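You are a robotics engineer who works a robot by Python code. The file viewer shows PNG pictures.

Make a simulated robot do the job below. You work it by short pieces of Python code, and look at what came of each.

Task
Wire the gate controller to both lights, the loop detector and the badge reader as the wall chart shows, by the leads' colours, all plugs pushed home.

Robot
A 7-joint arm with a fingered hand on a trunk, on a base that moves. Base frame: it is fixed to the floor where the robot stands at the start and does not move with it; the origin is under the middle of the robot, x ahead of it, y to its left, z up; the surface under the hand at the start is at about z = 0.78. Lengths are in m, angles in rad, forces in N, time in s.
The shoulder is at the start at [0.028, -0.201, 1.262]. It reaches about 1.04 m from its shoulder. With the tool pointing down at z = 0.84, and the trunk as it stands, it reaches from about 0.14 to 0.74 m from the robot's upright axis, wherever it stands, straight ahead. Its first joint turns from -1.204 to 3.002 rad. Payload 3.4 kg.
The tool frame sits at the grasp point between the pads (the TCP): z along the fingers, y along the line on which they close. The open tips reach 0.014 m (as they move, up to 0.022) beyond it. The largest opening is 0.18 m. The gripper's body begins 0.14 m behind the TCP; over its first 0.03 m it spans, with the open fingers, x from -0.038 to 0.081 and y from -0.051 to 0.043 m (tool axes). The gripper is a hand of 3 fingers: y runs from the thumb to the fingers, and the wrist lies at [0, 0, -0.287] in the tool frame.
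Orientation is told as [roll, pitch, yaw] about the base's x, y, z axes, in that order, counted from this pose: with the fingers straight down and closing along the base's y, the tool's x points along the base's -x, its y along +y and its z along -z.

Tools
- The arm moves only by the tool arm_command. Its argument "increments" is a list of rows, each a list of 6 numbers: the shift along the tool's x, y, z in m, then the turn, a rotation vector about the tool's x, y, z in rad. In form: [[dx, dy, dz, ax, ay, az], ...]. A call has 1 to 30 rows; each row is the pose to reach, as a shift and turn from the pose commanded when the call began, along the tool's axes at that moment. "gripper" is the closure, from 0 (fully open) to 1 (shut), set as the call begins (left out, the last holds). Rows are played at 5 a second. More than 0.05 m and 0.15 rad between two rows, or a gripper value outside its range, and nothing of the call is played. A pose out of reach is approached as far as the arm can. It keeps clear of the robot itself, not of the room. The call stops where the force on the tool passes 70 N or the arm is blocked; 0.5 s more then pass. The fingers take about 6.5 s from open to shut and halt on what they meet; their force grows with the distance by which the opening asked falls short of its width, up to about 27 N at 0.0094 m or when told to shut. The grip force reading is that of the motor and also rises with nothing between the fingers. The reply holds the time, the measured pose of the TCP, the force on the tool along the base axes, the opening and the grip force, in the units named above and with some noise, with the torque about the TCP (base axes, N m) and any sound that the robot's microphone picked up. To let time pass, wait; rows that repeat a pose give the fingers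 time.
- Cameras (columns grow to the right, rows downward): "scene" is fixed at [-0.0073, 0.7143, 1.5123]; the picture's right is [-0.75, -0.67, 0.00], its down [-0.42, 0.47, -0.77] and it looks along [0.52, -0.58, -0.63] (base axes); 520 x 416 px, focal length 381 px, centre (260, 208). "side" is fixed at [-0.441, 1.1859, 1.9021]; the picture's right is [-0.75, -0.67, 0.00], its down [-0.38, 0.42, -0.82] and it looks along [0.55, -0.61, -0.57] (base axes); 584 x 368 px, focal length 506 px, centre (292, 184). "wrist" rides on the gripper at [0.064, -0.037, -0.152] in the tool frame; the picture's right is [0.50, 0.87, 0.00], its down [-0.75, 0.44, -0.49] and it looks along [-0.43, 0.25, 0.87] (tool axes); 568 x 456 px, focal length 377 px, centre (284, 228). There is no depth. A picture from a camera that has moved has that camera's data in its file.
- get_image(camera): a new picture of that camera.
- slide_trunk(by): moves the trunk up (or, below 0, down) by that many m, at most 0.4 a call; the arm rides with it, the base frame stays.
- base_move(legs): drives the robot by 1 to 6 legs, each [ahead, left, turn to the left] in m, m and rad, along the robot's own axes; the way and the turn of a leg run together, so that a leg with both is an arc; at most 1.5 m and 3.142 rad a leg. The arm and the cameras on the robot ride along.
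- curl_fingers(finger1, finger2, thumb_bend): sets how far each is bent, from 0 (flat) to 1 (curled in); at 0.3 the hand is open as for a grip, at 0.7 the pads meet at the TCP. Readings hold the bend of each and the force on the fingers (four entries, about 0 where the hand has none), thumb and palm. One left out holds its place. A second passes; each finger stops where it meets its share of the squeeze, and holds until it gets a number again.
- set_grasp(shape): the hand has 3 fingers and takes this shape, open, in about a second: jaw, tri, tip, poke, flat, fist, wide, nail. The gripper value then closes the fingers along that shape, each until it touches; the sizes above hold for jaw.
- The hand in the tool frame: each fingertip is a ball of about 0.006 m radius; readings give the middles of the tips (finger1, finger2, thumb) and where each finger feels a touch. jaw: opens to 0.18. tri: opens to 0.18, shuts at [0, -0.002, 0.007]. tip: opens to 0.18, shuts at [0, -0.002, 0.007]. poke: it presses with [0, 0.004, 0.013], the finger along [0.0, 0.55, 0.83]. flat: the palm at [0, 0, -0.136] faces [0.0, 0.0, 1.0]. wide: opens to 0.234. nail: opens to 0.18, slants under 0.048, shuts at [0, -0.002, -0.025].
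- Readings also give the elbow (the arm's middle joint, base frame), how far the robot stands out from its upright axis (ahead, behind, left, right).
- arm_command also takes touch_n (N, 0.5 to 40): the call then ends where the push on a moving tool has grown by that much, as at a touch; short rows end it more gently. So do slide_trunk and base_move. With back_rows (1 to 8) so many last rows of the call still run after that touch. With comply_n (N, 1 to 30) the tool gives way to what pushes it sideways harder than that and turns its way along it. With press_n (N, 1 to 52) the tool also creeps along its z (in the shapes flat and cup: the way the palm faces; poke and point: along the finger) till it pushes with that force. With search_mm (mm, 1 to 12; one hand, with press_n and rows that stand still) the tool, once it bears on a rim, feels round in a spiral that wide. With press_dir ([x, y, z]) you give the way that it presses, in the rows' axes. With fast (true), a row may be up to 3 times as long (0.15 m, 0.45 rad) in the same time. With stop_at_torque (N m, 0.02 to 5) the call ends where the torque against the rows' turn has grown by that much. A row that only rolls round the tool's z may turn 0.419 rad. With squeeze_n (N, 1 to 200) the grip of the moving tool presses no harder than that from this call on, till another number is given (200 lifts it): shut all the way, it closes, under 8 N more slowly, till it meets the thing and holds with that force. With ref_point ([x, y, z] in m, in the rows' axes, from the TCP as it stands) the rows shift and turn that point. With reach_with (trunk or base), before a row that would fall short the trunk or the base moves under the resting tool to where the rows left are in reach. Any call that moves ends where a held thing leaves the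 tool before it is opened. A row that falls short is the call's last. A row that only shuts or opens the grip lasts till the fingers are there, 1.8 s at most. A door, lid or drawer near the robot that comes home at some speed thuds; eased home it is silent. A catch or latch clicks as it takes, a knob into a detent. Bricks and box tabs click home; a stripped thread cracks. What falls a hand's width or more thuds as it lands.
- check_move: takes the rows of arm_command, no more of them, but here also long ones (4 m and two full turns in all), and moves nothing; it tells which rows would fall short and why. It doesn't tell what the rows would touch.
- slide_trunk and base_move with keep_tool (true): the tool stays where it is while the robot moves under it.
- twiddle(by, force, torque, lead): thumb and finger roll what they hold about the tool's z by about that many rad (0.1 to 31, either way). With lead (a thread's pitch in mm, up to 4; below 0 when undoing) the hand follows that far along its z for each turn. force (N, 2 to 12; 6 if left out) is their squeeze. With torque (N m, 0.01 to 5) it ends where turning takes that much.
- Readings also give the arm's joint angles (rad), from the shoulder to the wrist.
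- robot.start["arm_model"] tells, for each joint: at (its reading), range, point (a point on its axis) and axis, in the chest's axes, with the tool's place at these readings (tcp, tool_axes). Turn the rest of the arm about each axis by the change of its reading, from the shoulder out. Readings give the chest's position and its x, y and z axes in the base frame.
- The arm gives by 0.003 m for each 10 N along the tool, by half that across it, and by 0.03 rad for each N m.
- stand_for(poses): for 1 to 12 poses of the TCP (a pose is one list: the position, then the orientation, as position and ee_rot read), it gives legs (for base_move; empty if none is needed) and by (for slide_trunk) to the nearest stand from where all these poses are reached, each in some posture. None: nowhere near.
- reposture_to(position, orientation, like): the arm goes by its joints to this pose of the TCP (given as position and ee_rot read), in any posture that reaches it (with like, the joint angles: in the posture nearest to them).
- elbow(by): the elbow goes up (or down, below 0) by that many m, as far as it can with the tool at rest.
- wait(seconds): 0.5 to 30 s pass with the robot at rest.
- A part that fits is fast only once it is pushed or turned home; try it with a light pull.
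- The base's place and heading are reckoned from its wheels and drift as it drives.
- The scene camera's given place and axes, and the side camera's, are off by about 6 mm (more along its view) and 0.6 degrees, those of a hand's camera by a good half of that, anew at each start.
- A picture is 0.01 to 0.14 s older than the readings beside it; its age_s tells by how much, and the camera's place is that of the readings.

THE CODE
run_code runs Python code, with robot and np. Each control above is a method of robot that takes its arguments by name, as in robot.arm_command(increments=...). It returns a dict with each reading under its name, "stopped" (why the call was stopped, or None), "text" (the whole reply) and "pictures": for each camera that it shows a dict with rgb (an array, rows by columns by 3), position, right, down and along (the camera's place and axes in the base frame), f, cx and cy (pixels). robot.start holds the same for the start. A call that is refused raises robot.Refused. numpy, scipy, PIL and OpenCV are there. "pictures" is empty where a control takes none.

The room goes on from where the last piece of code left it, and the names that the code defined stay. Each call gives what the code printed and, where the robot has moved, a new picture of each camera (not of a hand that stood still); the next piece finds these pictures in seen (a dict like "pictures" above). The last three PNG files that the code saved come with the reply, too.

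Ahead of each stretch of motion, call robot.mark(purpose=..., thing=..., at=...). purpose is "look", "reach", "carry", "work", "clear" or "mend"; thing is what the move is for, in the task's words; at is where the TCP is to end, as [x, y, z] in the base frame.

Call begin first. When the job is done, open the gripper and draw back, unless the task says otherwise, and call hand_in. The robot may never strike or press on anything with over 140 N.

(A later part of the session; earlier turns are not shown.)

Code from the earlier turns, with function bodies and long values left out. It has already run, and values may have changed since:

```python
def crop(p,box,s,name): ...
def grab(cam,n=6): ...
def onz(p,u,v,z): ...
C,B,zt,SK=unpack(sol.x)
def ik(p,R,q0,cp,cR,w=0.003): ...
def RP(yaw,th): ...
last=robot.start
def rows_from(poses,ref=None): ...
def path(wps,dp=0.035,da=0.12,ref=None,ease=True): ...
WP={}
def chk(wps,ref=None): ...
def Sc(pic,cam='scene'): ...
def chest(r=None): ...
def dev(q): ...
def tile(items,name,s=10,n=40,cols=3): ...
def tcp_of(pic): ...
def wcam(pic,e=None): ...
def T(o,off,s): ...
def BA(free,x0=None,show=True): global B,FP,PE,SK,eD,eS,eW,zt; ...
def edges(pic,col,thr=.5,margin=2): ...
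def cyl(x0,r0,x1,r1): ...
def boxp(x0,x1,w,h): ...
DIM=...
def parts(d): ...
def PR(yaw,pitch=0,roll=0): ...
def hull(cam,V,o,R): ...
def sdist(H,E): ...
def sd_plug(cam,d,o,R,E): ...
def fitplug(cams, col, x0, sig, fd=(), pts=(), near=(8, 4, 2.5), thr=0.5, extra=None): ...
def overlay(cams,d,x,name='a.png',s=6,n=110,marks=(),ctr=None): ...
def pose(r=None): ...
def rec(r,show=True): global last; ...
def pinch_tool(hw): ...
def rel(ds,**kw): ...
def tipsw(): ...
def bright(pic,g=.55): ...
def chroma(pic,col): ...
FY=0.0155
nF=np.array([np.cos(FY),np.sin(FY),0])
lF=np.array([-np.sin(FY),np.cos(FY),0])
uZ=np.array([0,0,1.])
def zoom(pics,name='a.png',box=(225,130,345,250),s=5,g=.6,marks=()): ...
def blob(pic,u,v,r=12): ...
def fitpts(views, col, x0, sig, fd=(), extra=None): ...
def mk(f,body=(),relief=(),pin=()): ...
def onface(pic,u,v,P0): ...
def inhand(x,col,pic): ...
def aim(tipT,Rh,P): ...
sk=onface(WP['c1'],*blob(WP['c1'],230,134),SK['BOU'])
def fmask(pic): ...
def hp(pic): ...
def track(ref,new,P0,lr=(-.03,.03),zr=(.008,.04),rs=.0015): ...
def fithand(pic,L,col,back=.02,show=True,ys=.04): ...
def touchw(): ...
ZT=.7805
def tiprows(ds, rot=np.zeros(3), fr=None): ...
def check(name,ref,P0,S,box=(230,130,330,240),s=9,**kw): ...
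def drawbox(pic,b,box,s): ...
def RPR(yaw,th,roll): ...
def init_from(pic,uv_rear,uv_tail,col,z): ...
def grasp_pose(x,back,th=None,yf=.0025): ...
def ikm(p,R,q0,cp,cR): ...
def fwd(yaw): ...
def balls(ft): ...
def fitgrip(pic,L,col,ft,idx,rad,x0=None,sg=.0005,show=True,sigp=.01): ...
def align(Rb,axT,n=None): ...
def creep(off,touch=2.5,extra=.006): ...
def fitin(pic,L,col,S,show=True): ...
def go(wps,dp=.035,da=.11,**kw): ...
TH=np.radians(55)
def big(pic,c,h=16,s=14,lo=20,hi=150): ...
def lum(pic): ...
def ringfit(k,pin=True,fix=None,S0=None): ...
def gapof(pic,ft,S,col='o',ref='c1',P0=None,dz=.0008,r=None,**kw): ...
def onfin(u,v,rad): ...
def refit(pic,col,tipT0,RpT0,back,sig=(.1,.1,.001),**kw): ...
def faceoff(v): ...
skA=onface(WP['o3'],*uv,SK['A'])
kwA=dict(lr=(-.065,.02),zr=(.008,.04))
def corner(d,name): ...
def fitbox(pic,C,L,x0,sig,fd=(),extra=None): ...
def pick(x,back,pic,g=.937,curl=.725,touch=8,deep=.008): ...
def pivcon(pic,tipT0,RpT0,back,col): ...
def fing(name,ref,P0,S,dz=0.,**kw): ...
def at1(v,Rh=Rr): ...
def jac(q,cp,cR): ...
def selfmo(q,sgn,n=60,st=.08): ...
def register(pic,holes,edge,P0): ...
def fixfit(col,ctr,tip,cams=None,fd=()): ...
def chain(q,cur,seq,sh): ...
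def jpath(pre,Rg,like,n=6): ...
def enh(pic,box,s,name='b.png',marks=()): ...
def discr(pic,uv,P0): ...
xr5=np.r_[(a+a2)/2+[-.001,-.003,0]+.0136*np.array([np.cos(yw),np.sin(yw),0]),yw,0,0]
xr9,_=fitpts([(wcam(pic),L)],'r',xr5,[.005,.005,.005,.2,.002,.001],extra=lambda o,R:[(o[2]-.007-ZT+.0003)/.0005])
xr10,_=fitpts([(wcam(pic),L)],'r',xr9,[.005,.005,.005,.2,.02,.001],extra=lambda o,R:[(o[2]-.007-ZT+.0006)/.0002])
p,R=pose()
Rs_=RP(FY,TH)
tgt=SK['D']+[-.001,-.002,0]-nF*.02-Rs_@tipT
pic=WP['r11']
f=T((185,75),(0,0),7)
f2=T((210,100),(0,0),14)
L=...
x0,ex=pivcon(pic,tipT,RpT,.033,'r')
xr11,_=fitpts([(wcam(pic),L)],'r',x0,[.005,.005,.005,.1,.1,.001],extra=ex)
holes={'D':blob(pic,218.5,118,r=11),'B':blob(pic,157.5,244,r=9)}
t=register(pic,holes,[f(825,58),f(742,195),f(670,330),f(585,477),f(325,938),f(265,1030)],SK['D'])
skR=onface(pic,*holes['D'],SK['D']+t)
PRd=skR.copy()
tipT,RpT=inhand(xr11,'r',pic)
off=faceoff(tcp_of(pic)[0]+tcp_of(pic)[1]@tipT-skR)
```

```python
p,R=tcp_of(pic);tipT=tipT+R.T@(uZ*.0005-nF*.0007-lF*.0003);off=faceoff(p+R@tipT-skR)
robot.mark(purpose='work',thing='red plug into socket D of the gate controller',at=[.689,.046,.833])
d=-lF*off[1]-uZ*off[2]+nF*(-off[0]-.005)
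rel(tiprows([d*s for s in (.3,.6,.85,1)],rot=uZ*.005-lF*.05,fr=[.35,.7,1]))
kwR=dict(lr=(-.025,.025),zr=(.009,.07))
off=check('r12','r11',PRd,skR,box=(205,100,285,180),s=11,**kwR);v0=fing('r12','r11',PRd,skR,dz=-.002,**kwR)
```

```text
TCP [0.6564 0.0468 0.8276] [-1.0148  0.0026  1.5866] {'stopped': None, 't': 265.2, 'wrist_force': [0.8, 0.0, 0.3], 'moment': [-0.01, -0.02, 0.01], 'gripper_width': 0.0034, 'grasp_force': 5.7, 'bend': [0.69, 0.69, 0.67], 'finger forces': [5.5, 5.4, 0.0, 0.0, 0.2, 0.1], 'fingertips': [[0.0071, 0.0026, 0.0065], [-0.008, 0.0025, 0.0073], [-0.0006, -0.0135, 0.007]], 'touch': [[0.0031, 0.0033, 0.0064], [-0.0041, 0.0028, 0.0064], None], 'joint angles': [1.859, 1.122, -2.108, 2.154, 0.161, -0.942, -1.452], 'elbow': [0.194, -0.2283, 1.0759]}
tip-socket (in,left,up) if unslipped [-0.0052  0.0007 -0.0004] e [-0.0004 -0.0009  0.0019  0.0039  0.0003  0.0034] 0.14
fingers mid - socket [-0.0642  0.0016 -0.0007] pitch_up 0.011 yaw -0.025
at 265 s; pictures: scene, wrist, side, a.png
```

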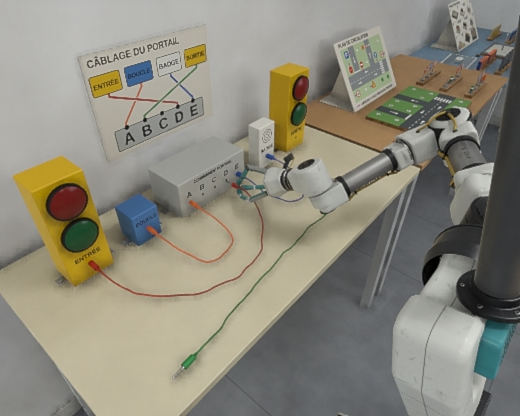

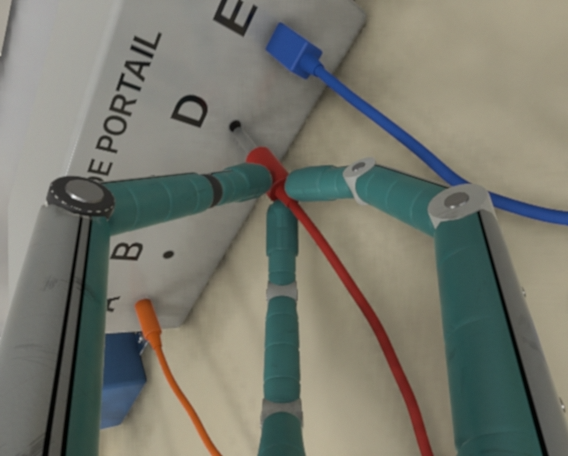

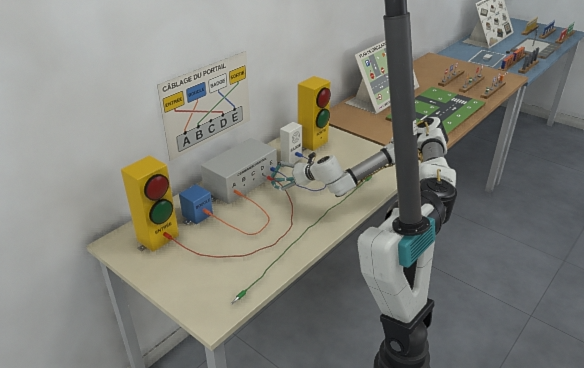

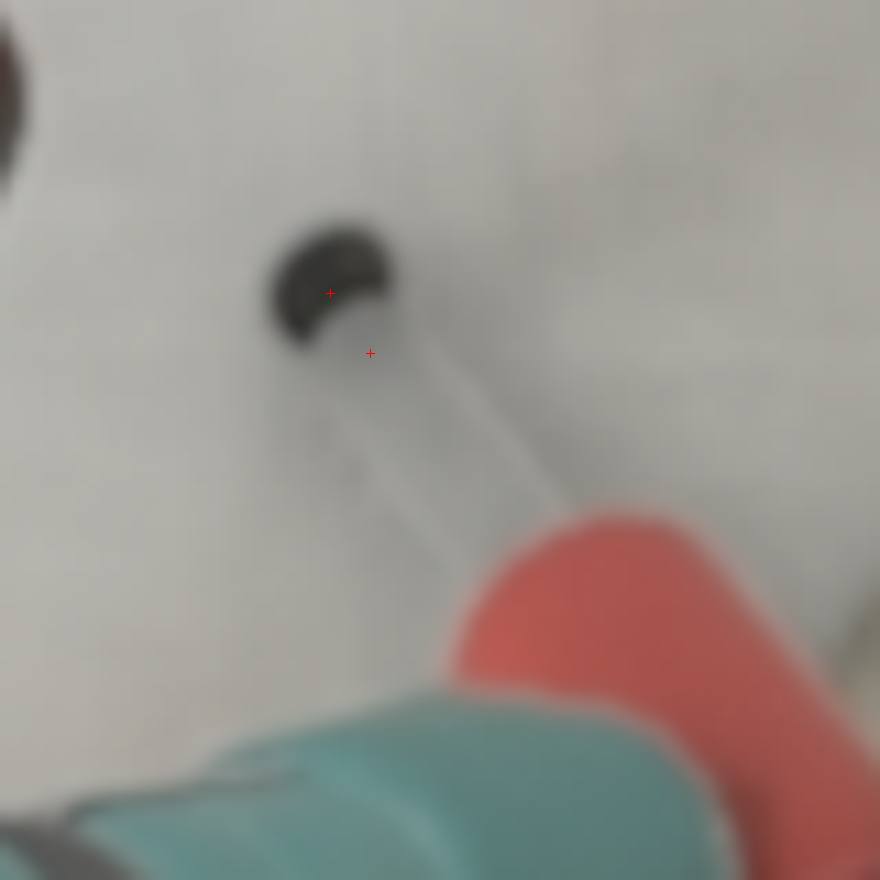

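```python
lat=(-lF*off[1]-uZ*off[2])*.85
rel([lat+nF*s for s in np.arange(.0015,.0151,.0015)],touch_n=3)
off=check('r13','r11',PRd,skR,box=(205,100,285,180),s=11,**kwR);v=fing('r13','r11',PRd,skR,dz=-.002,**kwR)
```

```text
TCP [0.6684 0.0449 0.8295] [-1.0128  0.0018  1.5881] {'stopped': "stopped in row 10: the force on the tool changed by as much as was asked; the commanded pose now lies on the row's line, as far along as the tool got", 't': 267.9, 'wrist_force': [-0.6, 0.3, -0.2], 'moment': [0.02, -0.02, 0.01], 'gripper_width': 0.0039, 'grasp_force': 6.4, 'bend': [0.69, 0.69, 0.67], 'finger forces': [5.9, 5.7, 0.1, 0.1, 0.1, 0.0], 'fingertips': [[0.0064, 0.0045, 0.0068], [-0.0075, 0.0042, 0.007], [-0.0006, -0.0135, 0.007]], 'touch': [[0.0035, 0.0028, 0.0067], [-0.0047, 0.0024, 0.0073], None], 'joint angles': [1.859, 1.105, -2.098, 2.119, 0.18, -0.922, -1.461], 'elbow': [0.2004, -0.2255, 1.0754], 'stopped in row 10': "the force on the tool changed by as much as was asked; the commanded pose now lies on the row's line, as far along as the tool got"}
tip-socket (in,left,up) if unslipped [ 0.0071 -0.0011  0.0008] e [-0.0001 -0.0006  0.0012  0.0032 -0.0012  0.0018] 0.15
fingers mid - socket [-0.0529 -0.0001 -0.001 ] pitch_up 0.019 yaw 0.002
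at 268 s; pictures: scene, wrist, side, a.png
```

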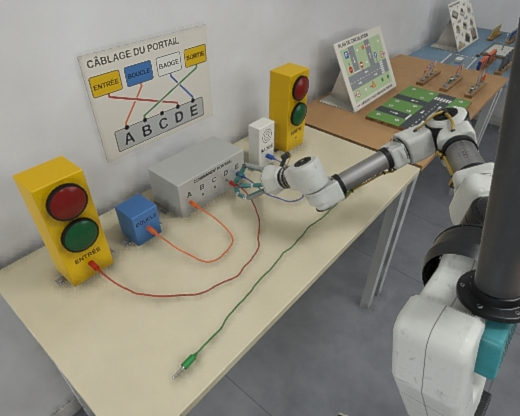

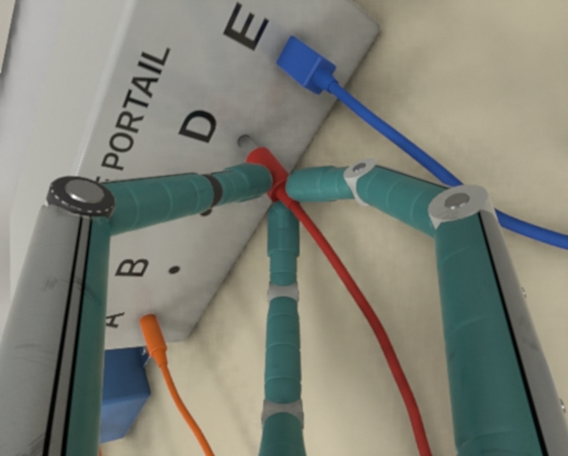

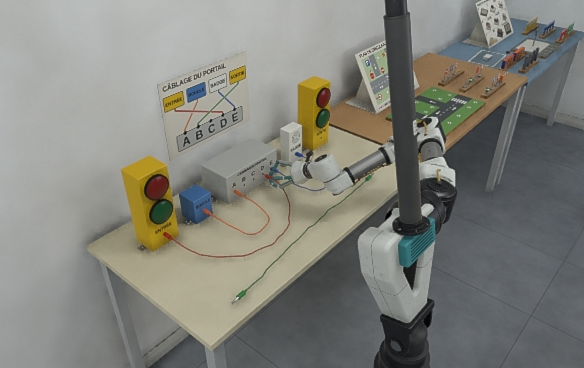

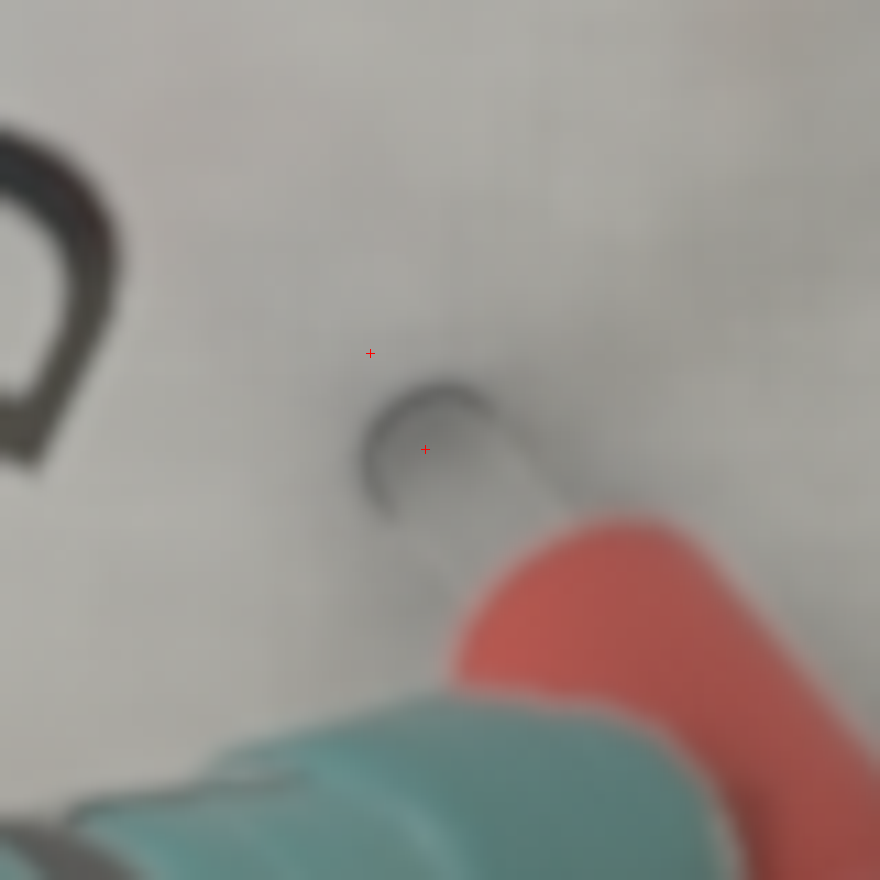

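```python
rel([nF*s+uZ*u for s,u in [(.003,.0007),(.006,.0012),(.009,.0014),(.012,.0014)]])
off=check('r14','r11',PRd,skR,box=(215,110,295,190),s=11,**kwR);v=fing('r14','r11',PRd,skR,dz=-.002,**kwR)
def homejack(off,v):
    assert last['wrist_force'][0]>-8 and off[0]>.013
    tot=.0355-off[0];n=int(np.ceil(tot/.003));ss=np.linspace(0,tot,n+1)[1:];lat=-(lF*v[1]+uZ*v[2])*.5
    rows=[nF*s+lat+uZ*np.interp(s,[tot-.016,tot-.008,tot],[0,.0015,.0025]) for s in ss]
    rel(rows+rows[-1:]*2)
homejack(off,v)
off=check('r15','r11',PRd,skR,box=(225,125,305,205),s=11,**kwR);v=fing('r15','r11',PRd,skR,dz=-.002,**kwR)
```

```text
TCP [0.6774 0.0455 0.8309] [-1.0112  0.      1.5879] {'stopped': None, 't': 269.2, 'wrist_force': [-7.6, -1.7, 0.0], 'moment': [-0.01, 0.09, -0.03], 'gripper_width': 0.005, 'grasp_force': 7.2, 'bend': [0.69, 0.69, 0.67], 'finger forces': [8.8, 6.4, 0.1, 0.1, 0.0, 0.0], 'fingertips': [[0.0076, 0.0054, 0.0074], [-0.0071, 0.0043, 0.0074], [-0.0006, -0.0135, 0.007]], 'touch': [[0.0039, 0.0039, 0.0078], [-0.0031, 0.0049, 0.0072], None], 'joint angles': [1.861, 1.086, -2.091, 2.091, 0.199, -0.909, -1.468], 'elbow': [0.2059, -0.2241, 1.0758]}
tip-socket (in,left,up) if unslipped [ 0.0156 -0.0008  0.0018] e [-0.0005 -0.0007  0.0008  0.0024 -0.0008  0.0016] 0.18
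fingers mid - socket [-0.0443 -0.0006 -0.0006] pitch_up 0.014 yaw 0.013
TCP [0.6925 0.0457 0.8337] [-1.0054  0.0014  1.5861] {'stopped': None, 't': 271.0, 'wrist_force': [-20.0, -1.8, 1.9], 'mean force': [-19.63, -1.89, 1.31], 'moment': [-0.03, 0.2, -0.04], 'gripper_width': 0.0085, 'grasp_force': 12.9, 'bend': [0.68, 0.68, 0.67], 'finger forces': [15.6, 11.2, 0.1, 0.1, 0.0, 0.0], 'fingertips': [[0.0082, 0.0087, 0.0072], [-0.0065, 0.0092, 0.0065], [-0.0006, -0.0135, 0.007]], 'touch': [[0.0058, 0.0081, 0.0077], [-0.0037, 0.0075, 0.0079], None], 'joint angles': [1.868, 1.056, -2.08, 2.044, 0.241, -0.89, -1.489], 'elbow': [0.215, -0.2175, 1.0808], 'heard': 'snap'}
tip-socket (in,left,up) if unslipped [ 0.031  -0.0004  0.0045] e [-0.0002 -0.0001  0.0011  0.0033 -0.0013  0.0009] 0.21
fingers mid - socket [-0.0315 -0.0006 -0.0007] pitch_up 0.023 yaw 0.019
at 271 s; pictures: scene, wrist, side, a.png
```

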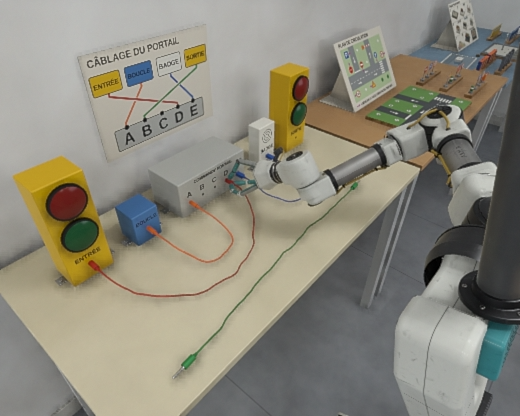

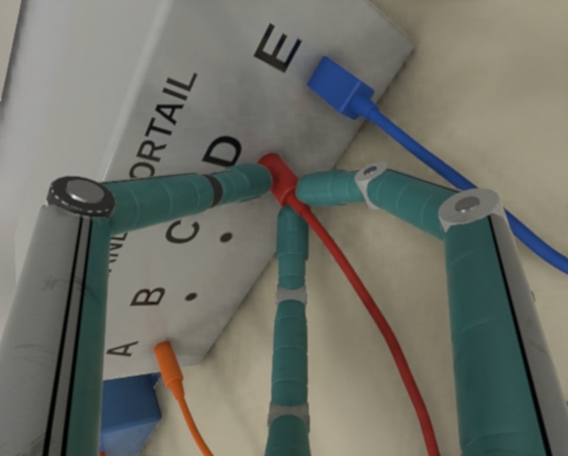

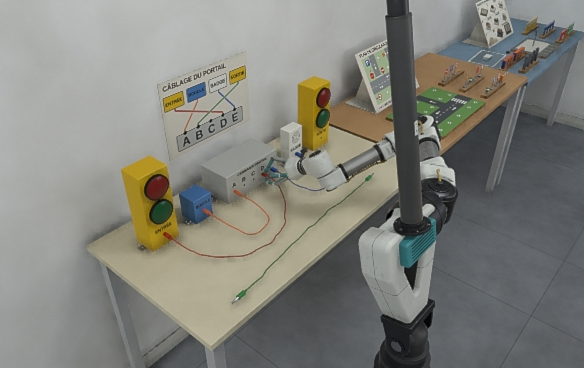

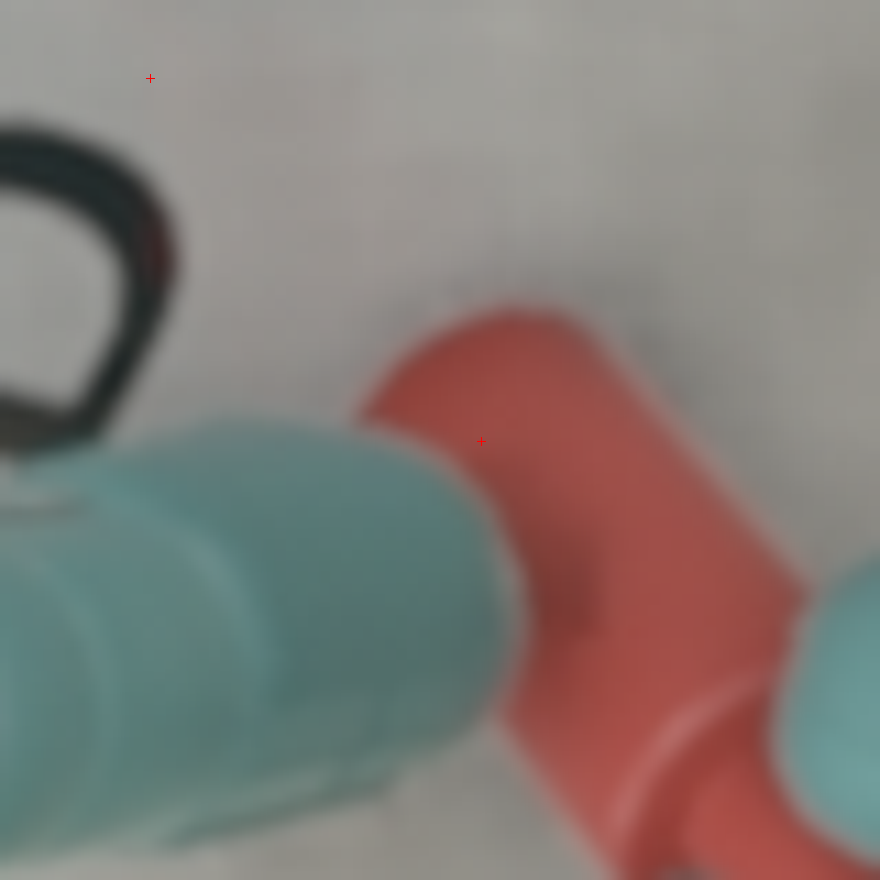

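```python
f=T((225,125),(0,0),11);L=mk(f,body=[(357,415),(395,365),(450,323),(520,303),(580,320),(650,402),(730,497),(808,590),(500,725),(555,800),(608,872)])
e=track(WP['r11'],WP['r15'],PRd,**kwR)[1];fitin(WP['r15'],L,'r',skR-e[:3],show=False)
L=mk(f,body=[(397,428),(438,378),(490,350),(540,348),(578,370),(660,462),(760,570),(530,712),(585,778),(640,842)])
e=track(WP['o3'],WP['o6'],SK['A'],**kwA)[1];fitin(WP['o6'],L,'o',skA-e[:3],show=False)
L=mk(T((230,130),(0,0),9),body=[(136,300),(147,255),(180,212),(222,184),(265,177),(300,187),(360,248),(430,322),(498,395),(366,575),(400,607)])
e=track(WP['c1'],WP['f9'],SK['BOU'])[1];fitin(WP['f9'],L,'o',sk-e[:3],show=False)
b_=-uZ*.0046-nF*.015
rel([b_*s for s in (.25,.5,.75,1)]+[b_-nF*.003]*3)
off=check('r16','r11',PRd,skR,box=(225,125,305,205),s=11,**kwR);v=fing('r16','r11',PRd,skR,dz=-.002,**kwR)
sc=grab('scene',12);sd=grab('side',12);crop(sc,(300,160,400,240),10,'b.png');crop(sd,(320,150,400,220),12,'c.png')
```

```text
fit [ 0.7255  0.0456  0.8241  0.0121 -0.0388  0.    ] {} rms 0.25 sd [0.0005 0.0002 0.0003 0.0233 0.0397 0.001 ]
gap -8.467309648662105e-05
fit [ 0.7255  0.197   0.8238 -0.0011  0.0115 -0.    ] {} rms 0.17 sd [0.0004 0.0002 0.0003 0.0219 0.042  0.001 ]
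gap -0.00011975977934637359
fit [ 0.723   0.3471  0.8231  0.0293  0.0449 -0.    ] {} rms 0.23 sd [0.0004 0.0002 0.0003 0.0218 0.044  0.001 ]
gap -0.0004545278152971264
TCP [0.6846 0.0465 0.8289] [-1.0163  0.0012  1.5888] {'stopped': None, 't': 272.7, 'wrist_force': [4.7, -1.1, 0.5], 'mean force': [4.82, -0.64, 0.19], 'moment': [0.02, -0.03, 0.01], 'gripper_width': 0.0034, 'grasp_force': 5.0, 'bend': [0.69, 0.7, 0.67], 'finger forces': [4.8, 4.2, 0.1, 0.0, 0.7, 0.1], 'fingertips': [[0.0082, 0.0025, 0.0068], [-0.0063, 0.004, 0.0077], [0.0001, -0.0138, 0.0078]], 'touch': [[0.0037, 0.0012, 0.0064], [-0.0023, 0.0028, 0.0068], [0.0008, -0.01, 0.0097]], 'joint angles': [1.847, 1.077, -2.077, 2.072, 0.192, -0.904, -1.468], 'elbow': [0.2105, -0.2202, 1.0742]}
tip-socket (in,left,up) if unslipped [ 0.0236 -0.0001  0.0008] e [ 0.0002 -0.0011  0.0015  0.0027 -0.0012  0.0019] 0.19
fingers mid - socket [-0.0356 -0.0007 -0.0004] pitch_up 0.012 yaw 0.019
at 273 s; pictures: scene, wrist, side, a.png, b.png, c.png
```

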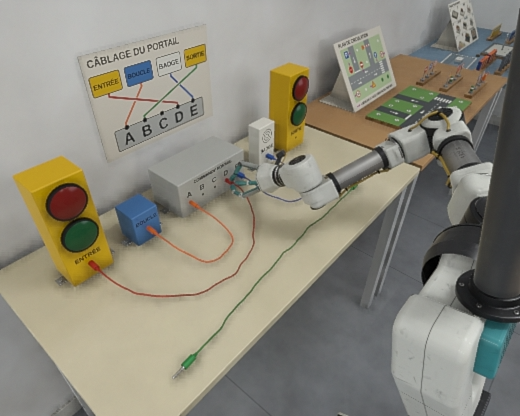

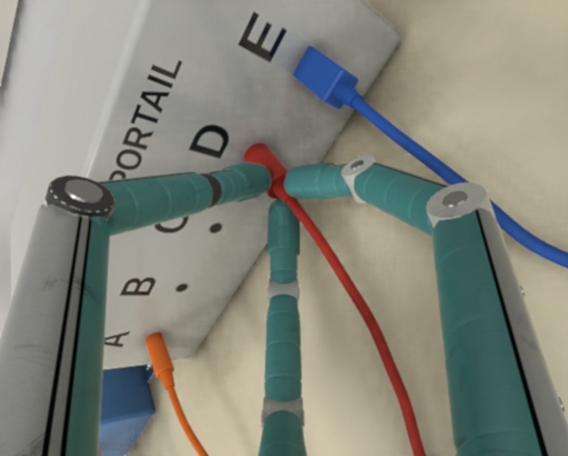

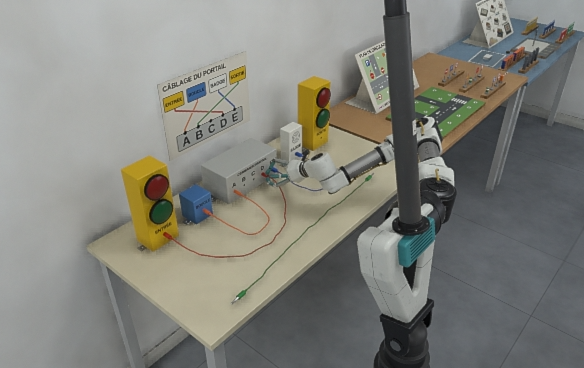

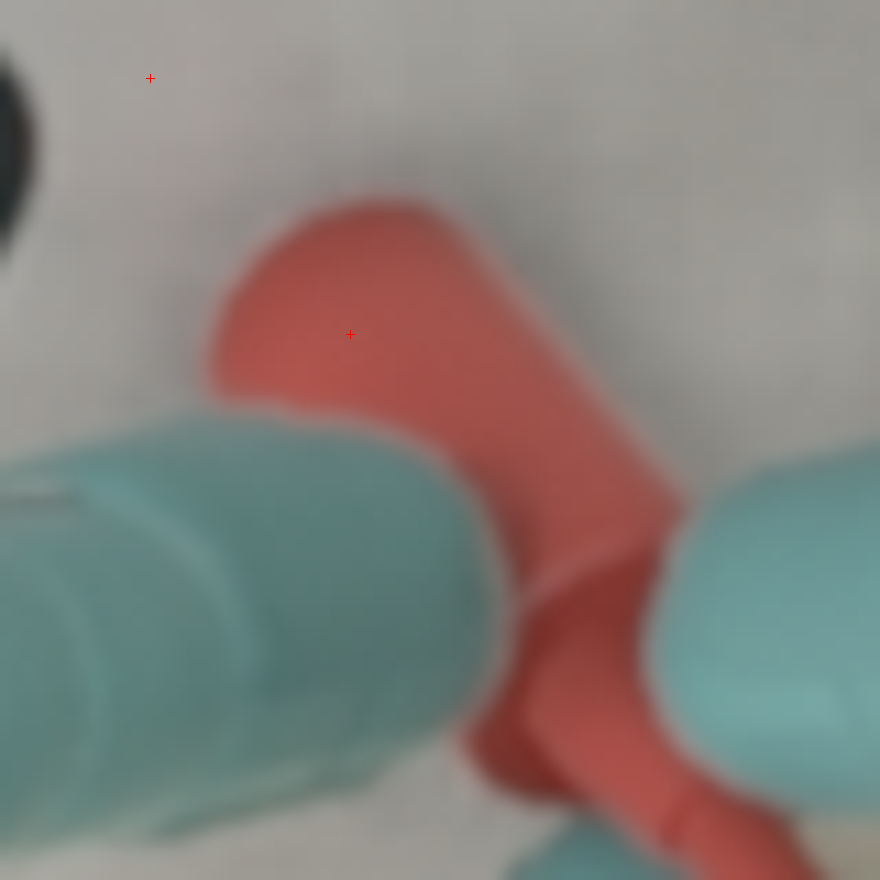

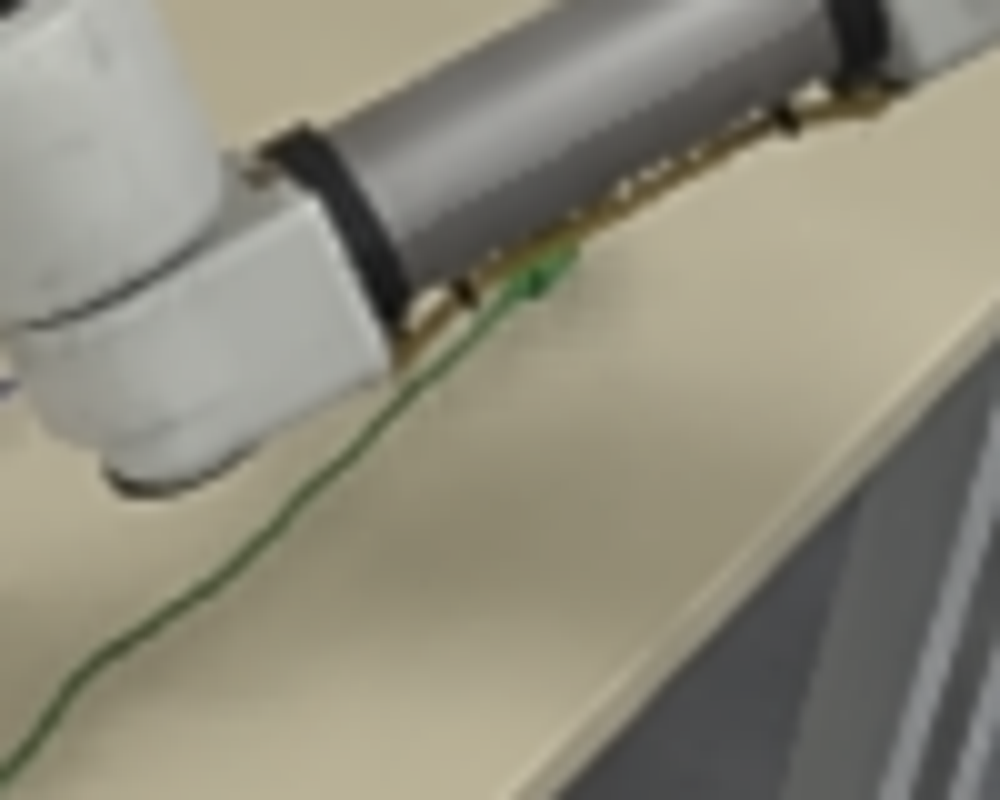

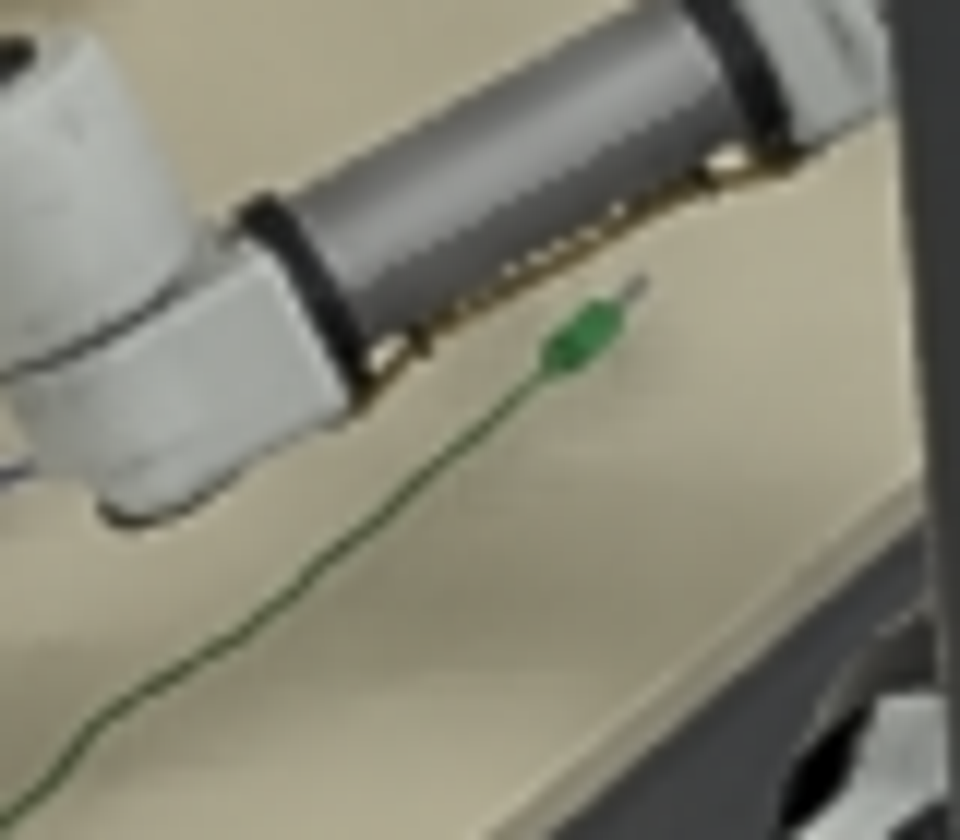

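```python
z=ZT+.007;cS=Sc(sd,'side')
a=onz(cS,320+583/12,150+337/12,z);b=onz(cS,320+646/12,150+277/12,z);c_=onz(cS,320+480/12,150+432/12,ZT+.005);print(a,np.arctan2(*(b-a)[1::-1]),np.arctan2(*(a-c_)[1::-1]))
yw=np.arctan2(*(b-c_)[1::-1])
xg=np.r_[a+[.001,-.004,0]+.0136*np.array([np.cos(yw),np.sin(yw),0]),yw,0,0];pg,Rg=grasp_pose(xg,.0312)
p,R=pose()
W=[(np.array([.56,-.06,.885]),RP(-.7,TH)),(pg-Rg[:,2]*.012+uZ*.03,Rg),(pg+uZ*.010,Rg)]
chk([(p+uZ*.04-nF*.02,R)]+W+[(pg-uZ*.005,Rg)])
cp,cR=chest();q=np.array(last['joint angles'])
for w in path([(p+uZ*.04-nF*.02,R)]+W,dp=.06,da=.2):
    q,e=ik(*w,q,cp,cR)
print(q,e)
robot.mark(purpose='clear',thing='red plug in socket D',at=[float(a) for a in p+uZ*.038-nF*.022])
rel([[0,0,0],uZ*.008-nF*.004,uZ*.038-nF*.022],gripper=.875);assert not last['stopped']
robot.mark(purpose='reach',thing='green lead, right plug',at=[float(a) for a in pg])
go(W,dp=.035,da=.11)
WP['g5']=grab('wrist',20)
zoom([WP['g5']],box=(205,95,335,225),s=8,g=.6)
```

```text
[ 0.4263 -0.2434  0.7875] -1.467902799463561 -1.5008685313440897
4 every row is in reach
fingertips at the last pose, as now bent (base frame): [[0.415, -0.232, 0.788], [0.43, -0.23, 0.786], [0.424, -0.241, 0.8]]
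[ 2.1834  1.1502 -2.4574  2.2535  0.8721 -1.9074 -0.5205] 3.816716009886949e-06
TCP [0.6617 0.0453 0.867 ] [-1.0147 -0.001   1.5877] {'stopped': None, 't': 274.3, 'wrist_force': [-0.4, 0.4, 0.4], 'moment': [-0.03, 0.04, -0.01], 'gripper_width': 0.0219, 'grasp_force': 0.2, 'bend': [0.65, 0.65, 0.66], 'finger forces': [0.0, 0.1, 0.1, 0.1, 0.1, 0.0], 'fingertips': [[0.015, 0.0086, 0.0071], [-0.0169, 0.0097, 0.0071], [-0.0008, -0.0165, 0.0081]], 'joint angles': [1.918, 1.136, -2.063, 2.185, 0.278, -0.963, -1.538], 'elbow': [0.1897, -0.2342, 1.0863]}
TCP [ 0.4244 -0.2271  0.8083] [-0.9607  0.0032  0.0877] {'stopped': None, 't': 278.1, 'wrist_force': [-0.2, 0.2, -0.4], 'moment': [-0.02, 0.02, 0.01], 'gripper_width': 0.0219, 'grasp_force': 0.0, 'bend': [0.65, 0.65, 0.66], 'finger forces': [0.0, 0.1, 0.0, 0.1, 0.0, 0.0], 'fingertips': [[0.015, 0.0086, 0.0071], [-0.0169, 0.0097, 0.0071], [-0.0008, -0.0165, 0.0081]], 'joint angles': [2.066, 1.175, -2.313, 2.26, 0.845, -1.974, -0.55], 'elbow': [0.1697, -0.2427, 1.1052]}
at 278 s; pictures: scene, wrist, side, a.png
```

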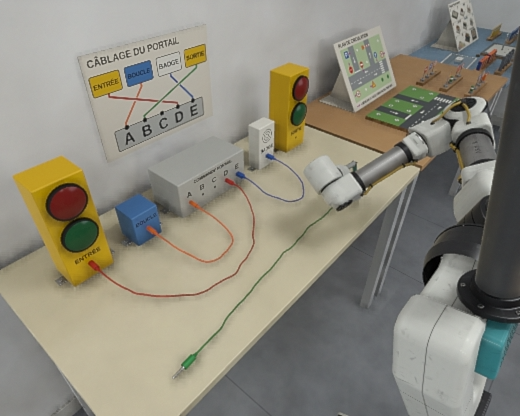

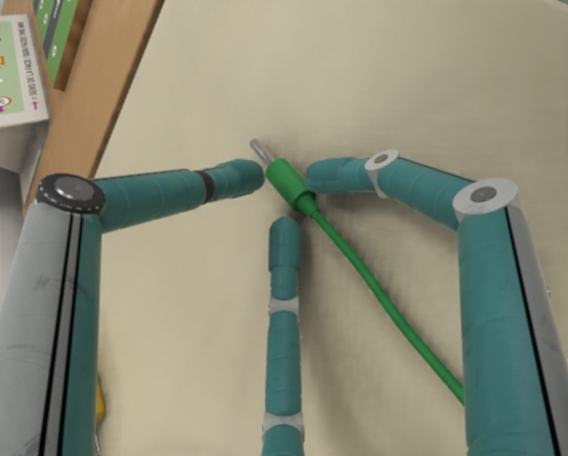

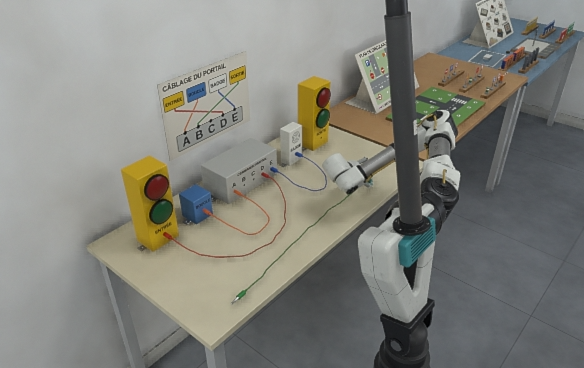

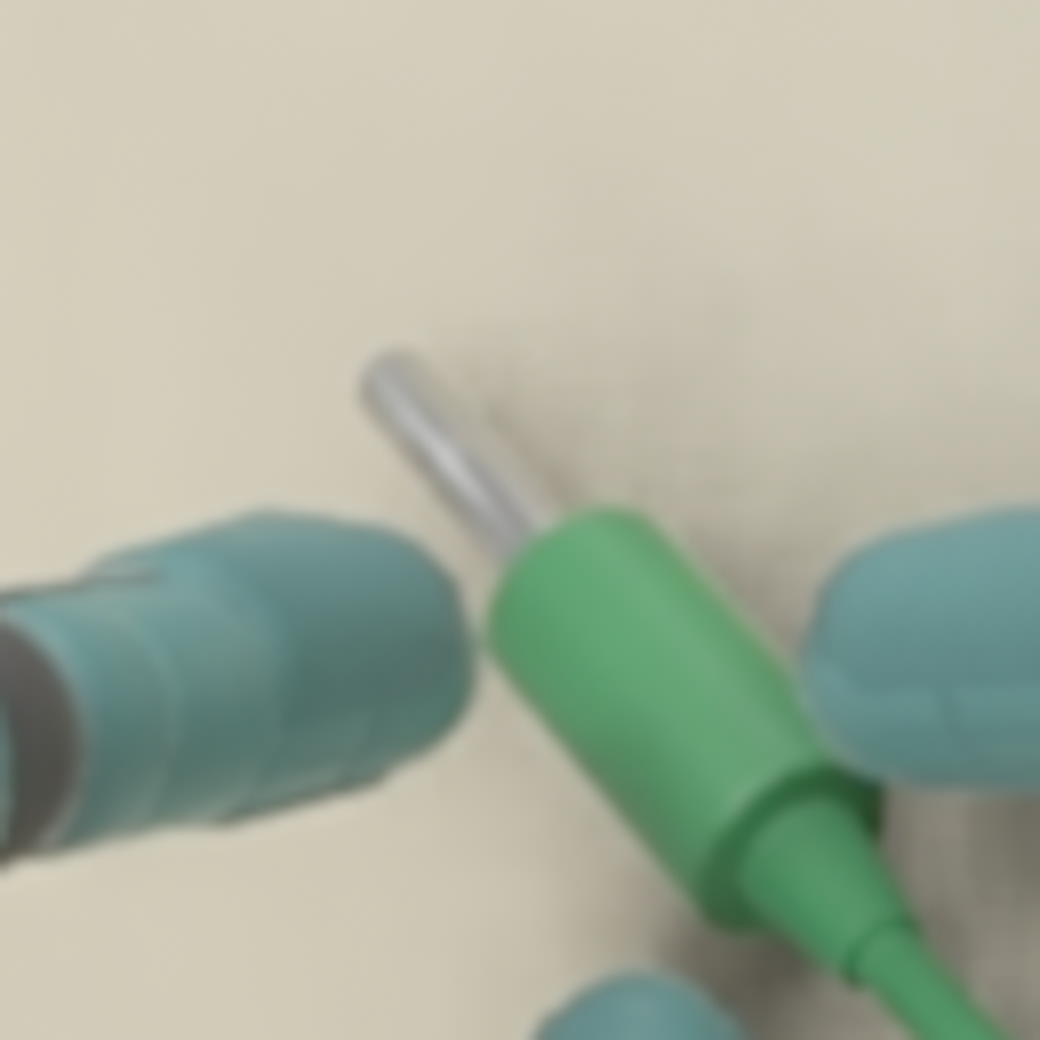

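```python
pic=WP['g5'];f=T((205,95),(0,0),8)
L=mk(f,body=[(486,625),(495,585),(525,545),(565,517),(607,504),(645,515),(695,572),(775,665),(882,800),(498,662),(568,752),(635,835),(700,912),(730,929)],relief=[(800,940),(848,985),(893,880),(915,925)],pin=[(358,390),(369,362),(397,346),(420,357),(378,422),(433,487),(494,557),(490,438),(548,502)])
xg5,_=fitpts([(wcam(pic),L)],'g',xg,[.005,.005,.005,.2,.002,.001],extra=lambda o,R:[(o[2]-.007-ZT+.0003)/.0005])
overlay([wcam(pic)],DIM['g'],xg5,s=7,n=140,name='b.png')
pick(xg5,.0312,pic,g=.9,touch=7.5)
WP['g6']=grab('wrist',20)
zoom([WP['g6']],box=(205,95,335,225),s=8,g=.6)
```

```text
fit [ 0.4299 -0.2627  0.7872 -1.487   0.0003  0.    ] {} rms 0.49 sd [0.0002 0.0004 0.0004 0.0033 0.0019 0.001 ]
TCP [ 0.4272 -0.2265  0.7954] [-0.96    0.0016  0.0775] {'stopped': "stopped in row 13: the force on the tool changed by as much as was asked; the commanded pose now lies on the row's line, as far along as the tool got", 't': 281.3, 'wrist_force': [-0.5, -2.1, 5.7], 'moment': [0.01, 0.02, -0.02], 'gripper_width': 0.0169, 'grasp_force': 0.1, 'bend': [0.66, 0.67, 0.66], 'finger forces': [3.2, 3.1, 0.1, 0.1, 0.0, 0.0], 'fingertips': [[0.0129, 0.0066, 0.0063], [-0.012, 0.006, 0.0065], [0.0007, -0.015, 0.0079]], 'touch': [[0.0196, 0.0149, 0.0075], [-0.0197, 0.0151, 0.0078], None], 'joint angles': [2.032, 1.155, -2.309, 2.232, 0.841, -1.957, -0.529], 'elbow': [0.1808, -0.237, 1.0994], 'stopped in row 13': "the force on the tool changed by as much as was asked; the commanded pose now lies on the row's line, as far along as the tool got"}
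[[ 0.4145 -0.2289  0.7864]
 [ 0.4393 -0.2275  0.7868]
 [ 0.4277 -0.2416  0.8032]] [array([ 0.4075, -0.2257,  0.7789]), array([ 0.4467, -0.2228,  0.7785]), None]
TCP [ 0.4258 -0.226   0.7939] [-0.9571  0.0026  0.0793] {'stopped': None, 't': 282.2, 'wrist_force': [-0.1, -0.2, 0.2], 'mean force': [-0.36, -0.32, 1.63], 'moment': [0.0, 0.01, -0.04], 'gripper_width': 0.0035, 'grasp_force': 5.1, 'bend': [0.7, 0.69, 0.66], 'finger forces': [5.5, 5.4, 0.0, 0.0, 0.1, 0.0], 'fingertips': [[0.0081, 0.0024, 0.0067], [-0.0081, 0.0024, 0.0078], [0.0007, -0.015, 0.0079]], 'touch': [[0.0035, 0.0008, 0.0064], [-0.0041, 0.0017, 0.0066], None], 'joint angles': [2.032, 1.159, -2.311, 2.234, 0.84, -1.955, -0.531], 'elbow': [0.1765, -0.2372, 1.1001]}
[[ 0.418  -0.2307  0.7881]
 [ 0.4342 -0.2303  0.7874]
 [ 0.4263 -0.2411  0.8016]] [array([ 0.4226, -0.231 ,  0.7895]), array([ 0.4302, -0.2301,  0.7886]), None]
at 282 s; pictures: scene, wrist, side, b.png, a.png
```

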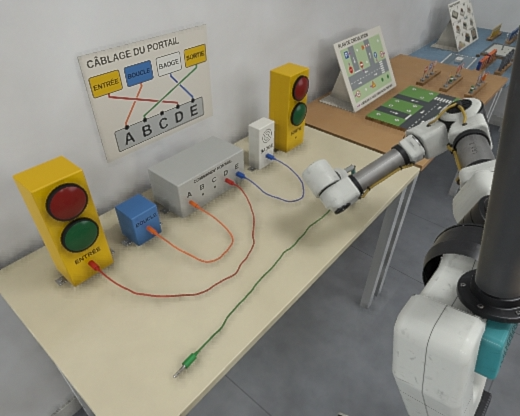

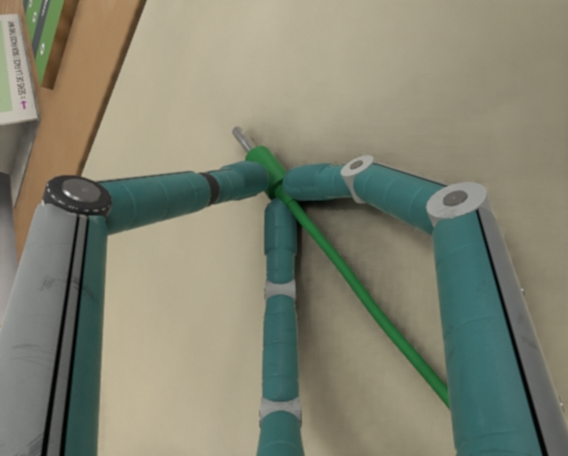

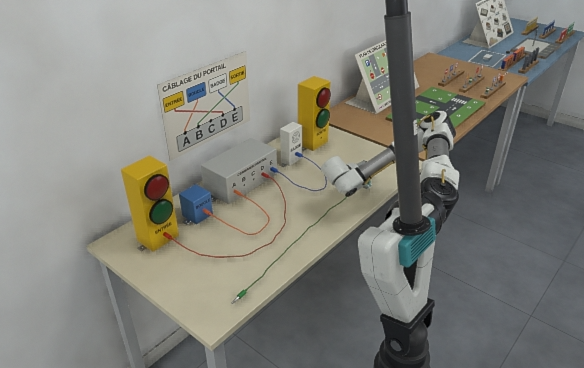

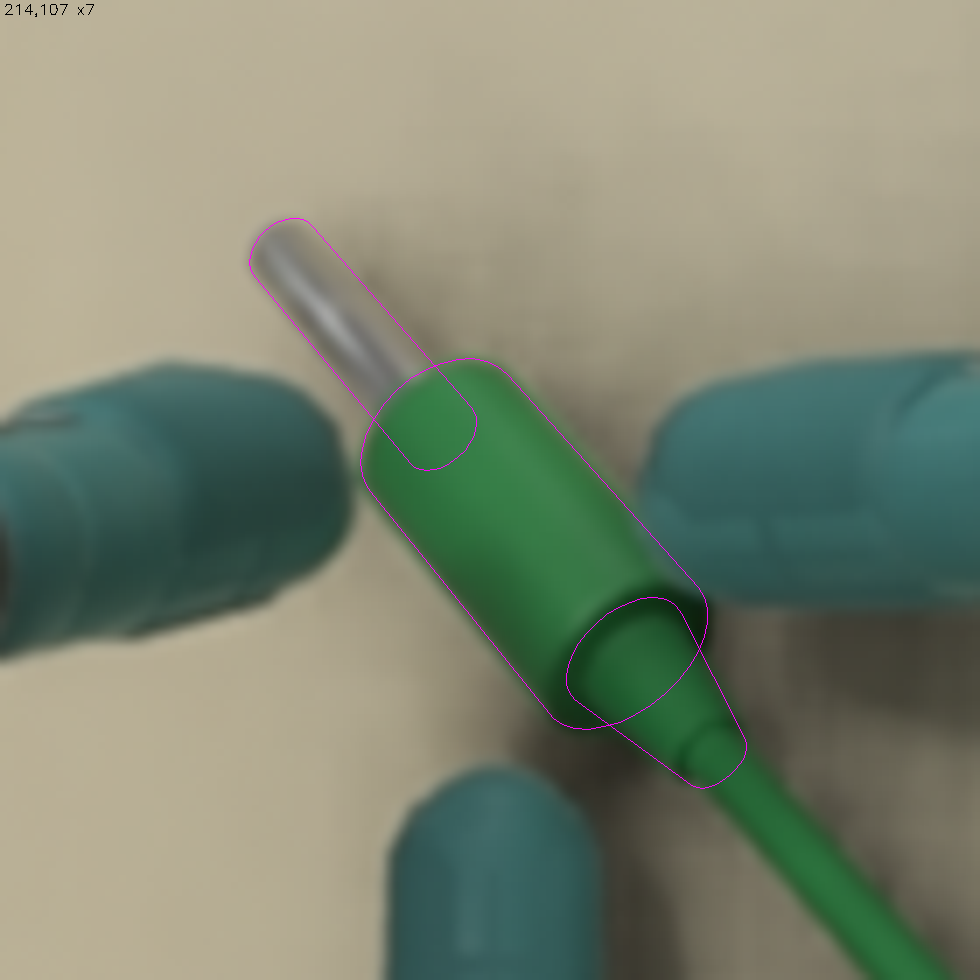

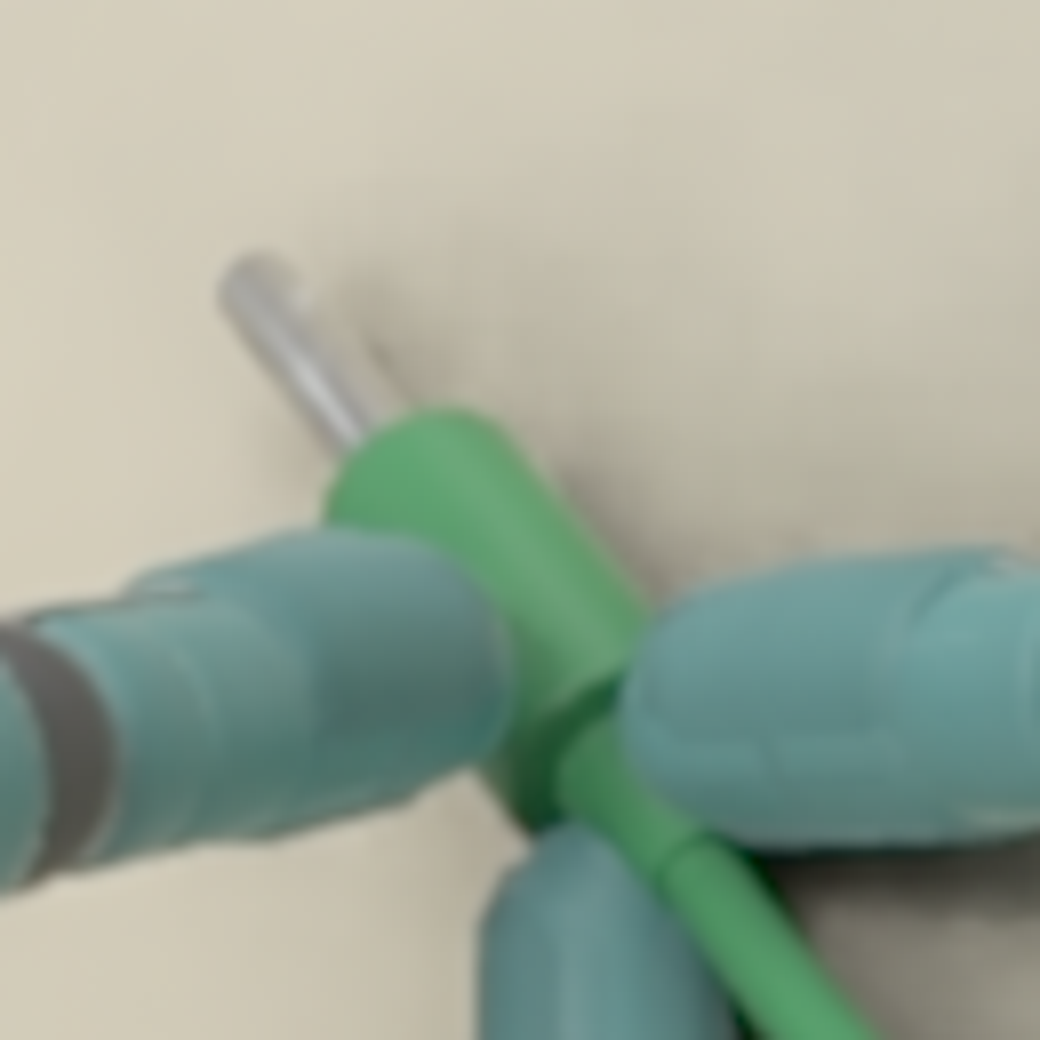

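```python
pic=WP['g6']
L=mk(f,body=[(322,520),(332,483),(362,443),(402,415),(445,405),(485,415),(535,475),(590,545),(650,620),(485,782),(525,830)],relief=[(605,838),(660,897),(738,850)],pin=[(215,294),(227,265),(257,249),(280,260),(233,326),(287,392),(340,455),(352,348),(398,405)])
xg6,_=fitpts([(wcam(pic),L)],'g',xg5,[.005,.005,.005,.2,.02,.001],extra=lambda o,R:[(o[2]-.007-ZT+.0003)/.0002])
tipT,RpT=inhand(xg6,'g',pic);print(tipT);p,R=pose();print([PR(*xg6[3:]).T@(p+R@a-xg6[:3]) for a in balls(last['fingertips'])])
Rs_=RP(FY+.015,TH+.015);tgt=SK['SOR']+[-.001,-.002,.001]-nF*.022-Rs_@tipT
robot.mark(purpose='carry',thing='green plug, to the exit light (SORTIE)',at=[float(a) for a in tgt])
go([(p+uZ*.022+[.003,-.004,0],RP(xg6[3]+.06,TH))],dp=.011)
rec(robot.base_move(legs=[[0,-.17,0]]));print(last['robot x, y, heading']);assert not last['stopped']
r=go([(np.array([.50,-.385,.828]),RP(-.95,TH)),(np.array([.58,-.345,.832]),RP(-.35,TH)),(tgt-nF*.014-lF*.002,RP(-.01,TH+.015)),(tgt,Rs_)],dp=.016,da=.075)
WP['g7']=grab('wrist',40)
zoom([WP['g7']],box=(185,75,335,225),s=7,g=.7,marks=[SK['SOR'],last['p']+last['R']@tipT]);enh(WP['g7'],(210,100,280,170),14)
```

```text
fit [ 0.4285 -0.2636  0.7871 -1.5032 -0.0438 -0.    ] {} rms 0.68 sd [0.0002 0.0003 0.0002 0.0043 0.0064 0.001 ]
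[ 0.0005 -0.0307  0.0575]
[array([-0.0332, -0.0097, -0.0016]), array([-0.0325,  0.0093, -0.0023]), array([-0.0217, -0.0007,  0.0143])]
TCP [ 0.4293 -0.2305  0.8156] [-0.9647 -0.0041  0.1255] {'stopped': None, 't': 283.4, 'wrist_force': [-0.4, 1.0, -1.0], 'moment': [0.02, -0.02, -0.01], 'gripper_width': 0.0035, 'grasp_force': 5.1, 'bend': [0.7, 0.69, 0.66], 'finger forces': [5.4, 5.3, 0.1, 0.0, 0.0, 0.1], 'fingertips': [[0.0081, 0.0024, 0.0067], [-0.0081, 0.0024, 0.0078], [0.0007, -0.015, 0.0079]], 'touch': [[0.0033, 0.0011, 0.0065], [-0.0039, 0.002, 0.0075], None], 'joint angles': [2.068, 1.199, -2.306, 2.271, 0.796, -1.965, -0.602], 'elbow': [0.162, -0.2442, 1.1026]}
TCP [ 0.4306 -0.398   0.8187] [-0.9693 -0.002   0.1347] {'stopped': None, 't': 285.0, 'wrist_force': [0.9, -0.3, -0.8], 'moment': [0.01, 0.03, -0.02], 'gripper_width': 0.0035, 'grasp_force': 5.4, 'bend': [0.7, 0.69, 0.66], 'finger forces': [5.4, 5.3, 0.1, 0.1, 0.0, 0.1], 'fingertips': [[0.0081, 0.0024, 0.0067], [-0.0081, 0.0024, 0.0078], [0.0007, -0.015, 0.0079]], 'touch': [[0.0022, 0.0004, 0.0069], [-0.0044, 0.0019, 0.0065], None], 'joint angles': [2.072, 1.194, -2.304, 2.281, 0.798, -1.976, -0.6], 'elbow': [0.1652, -0.417, 1.1025]}
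[-0.0881, 0.1314, -0.002]
TCP [ 0.6445 -0.3247  0.8308] [-0.9723  0.0001  1.6014] {'stopped': None, 't': 290.9, 'wrist_force': [0.9, 0.0, -0.5], 'moment': [-0.03, 0.01, 0.02], 'gripper_width': 0.0035, 'grasp_force': 5.2, 'bend': [0.7, 0.69, 0.66], 'finger forces': [5.4, 5.3, 0.0, 0.0, 0.0, 0.0], 'fingertips': [[0.0076, 0.0024, 0.0063], [-0.0081, 0.0024, 0.0078], [0.0007, -0.015, 0.0079]], 'touch': [[0.0031, 0.0008, 0.0073], [-0.0044, 0.0024, 0.0071], None], 'joint angles': [1.925, 1.47, -2.093, 1.99, 0.452, -0.517, -1.936], 'elbow': [0.0678, -0.449, 1.0708]}
at 291 s; pictures: scene, wrist, side, a.png, b.png
```

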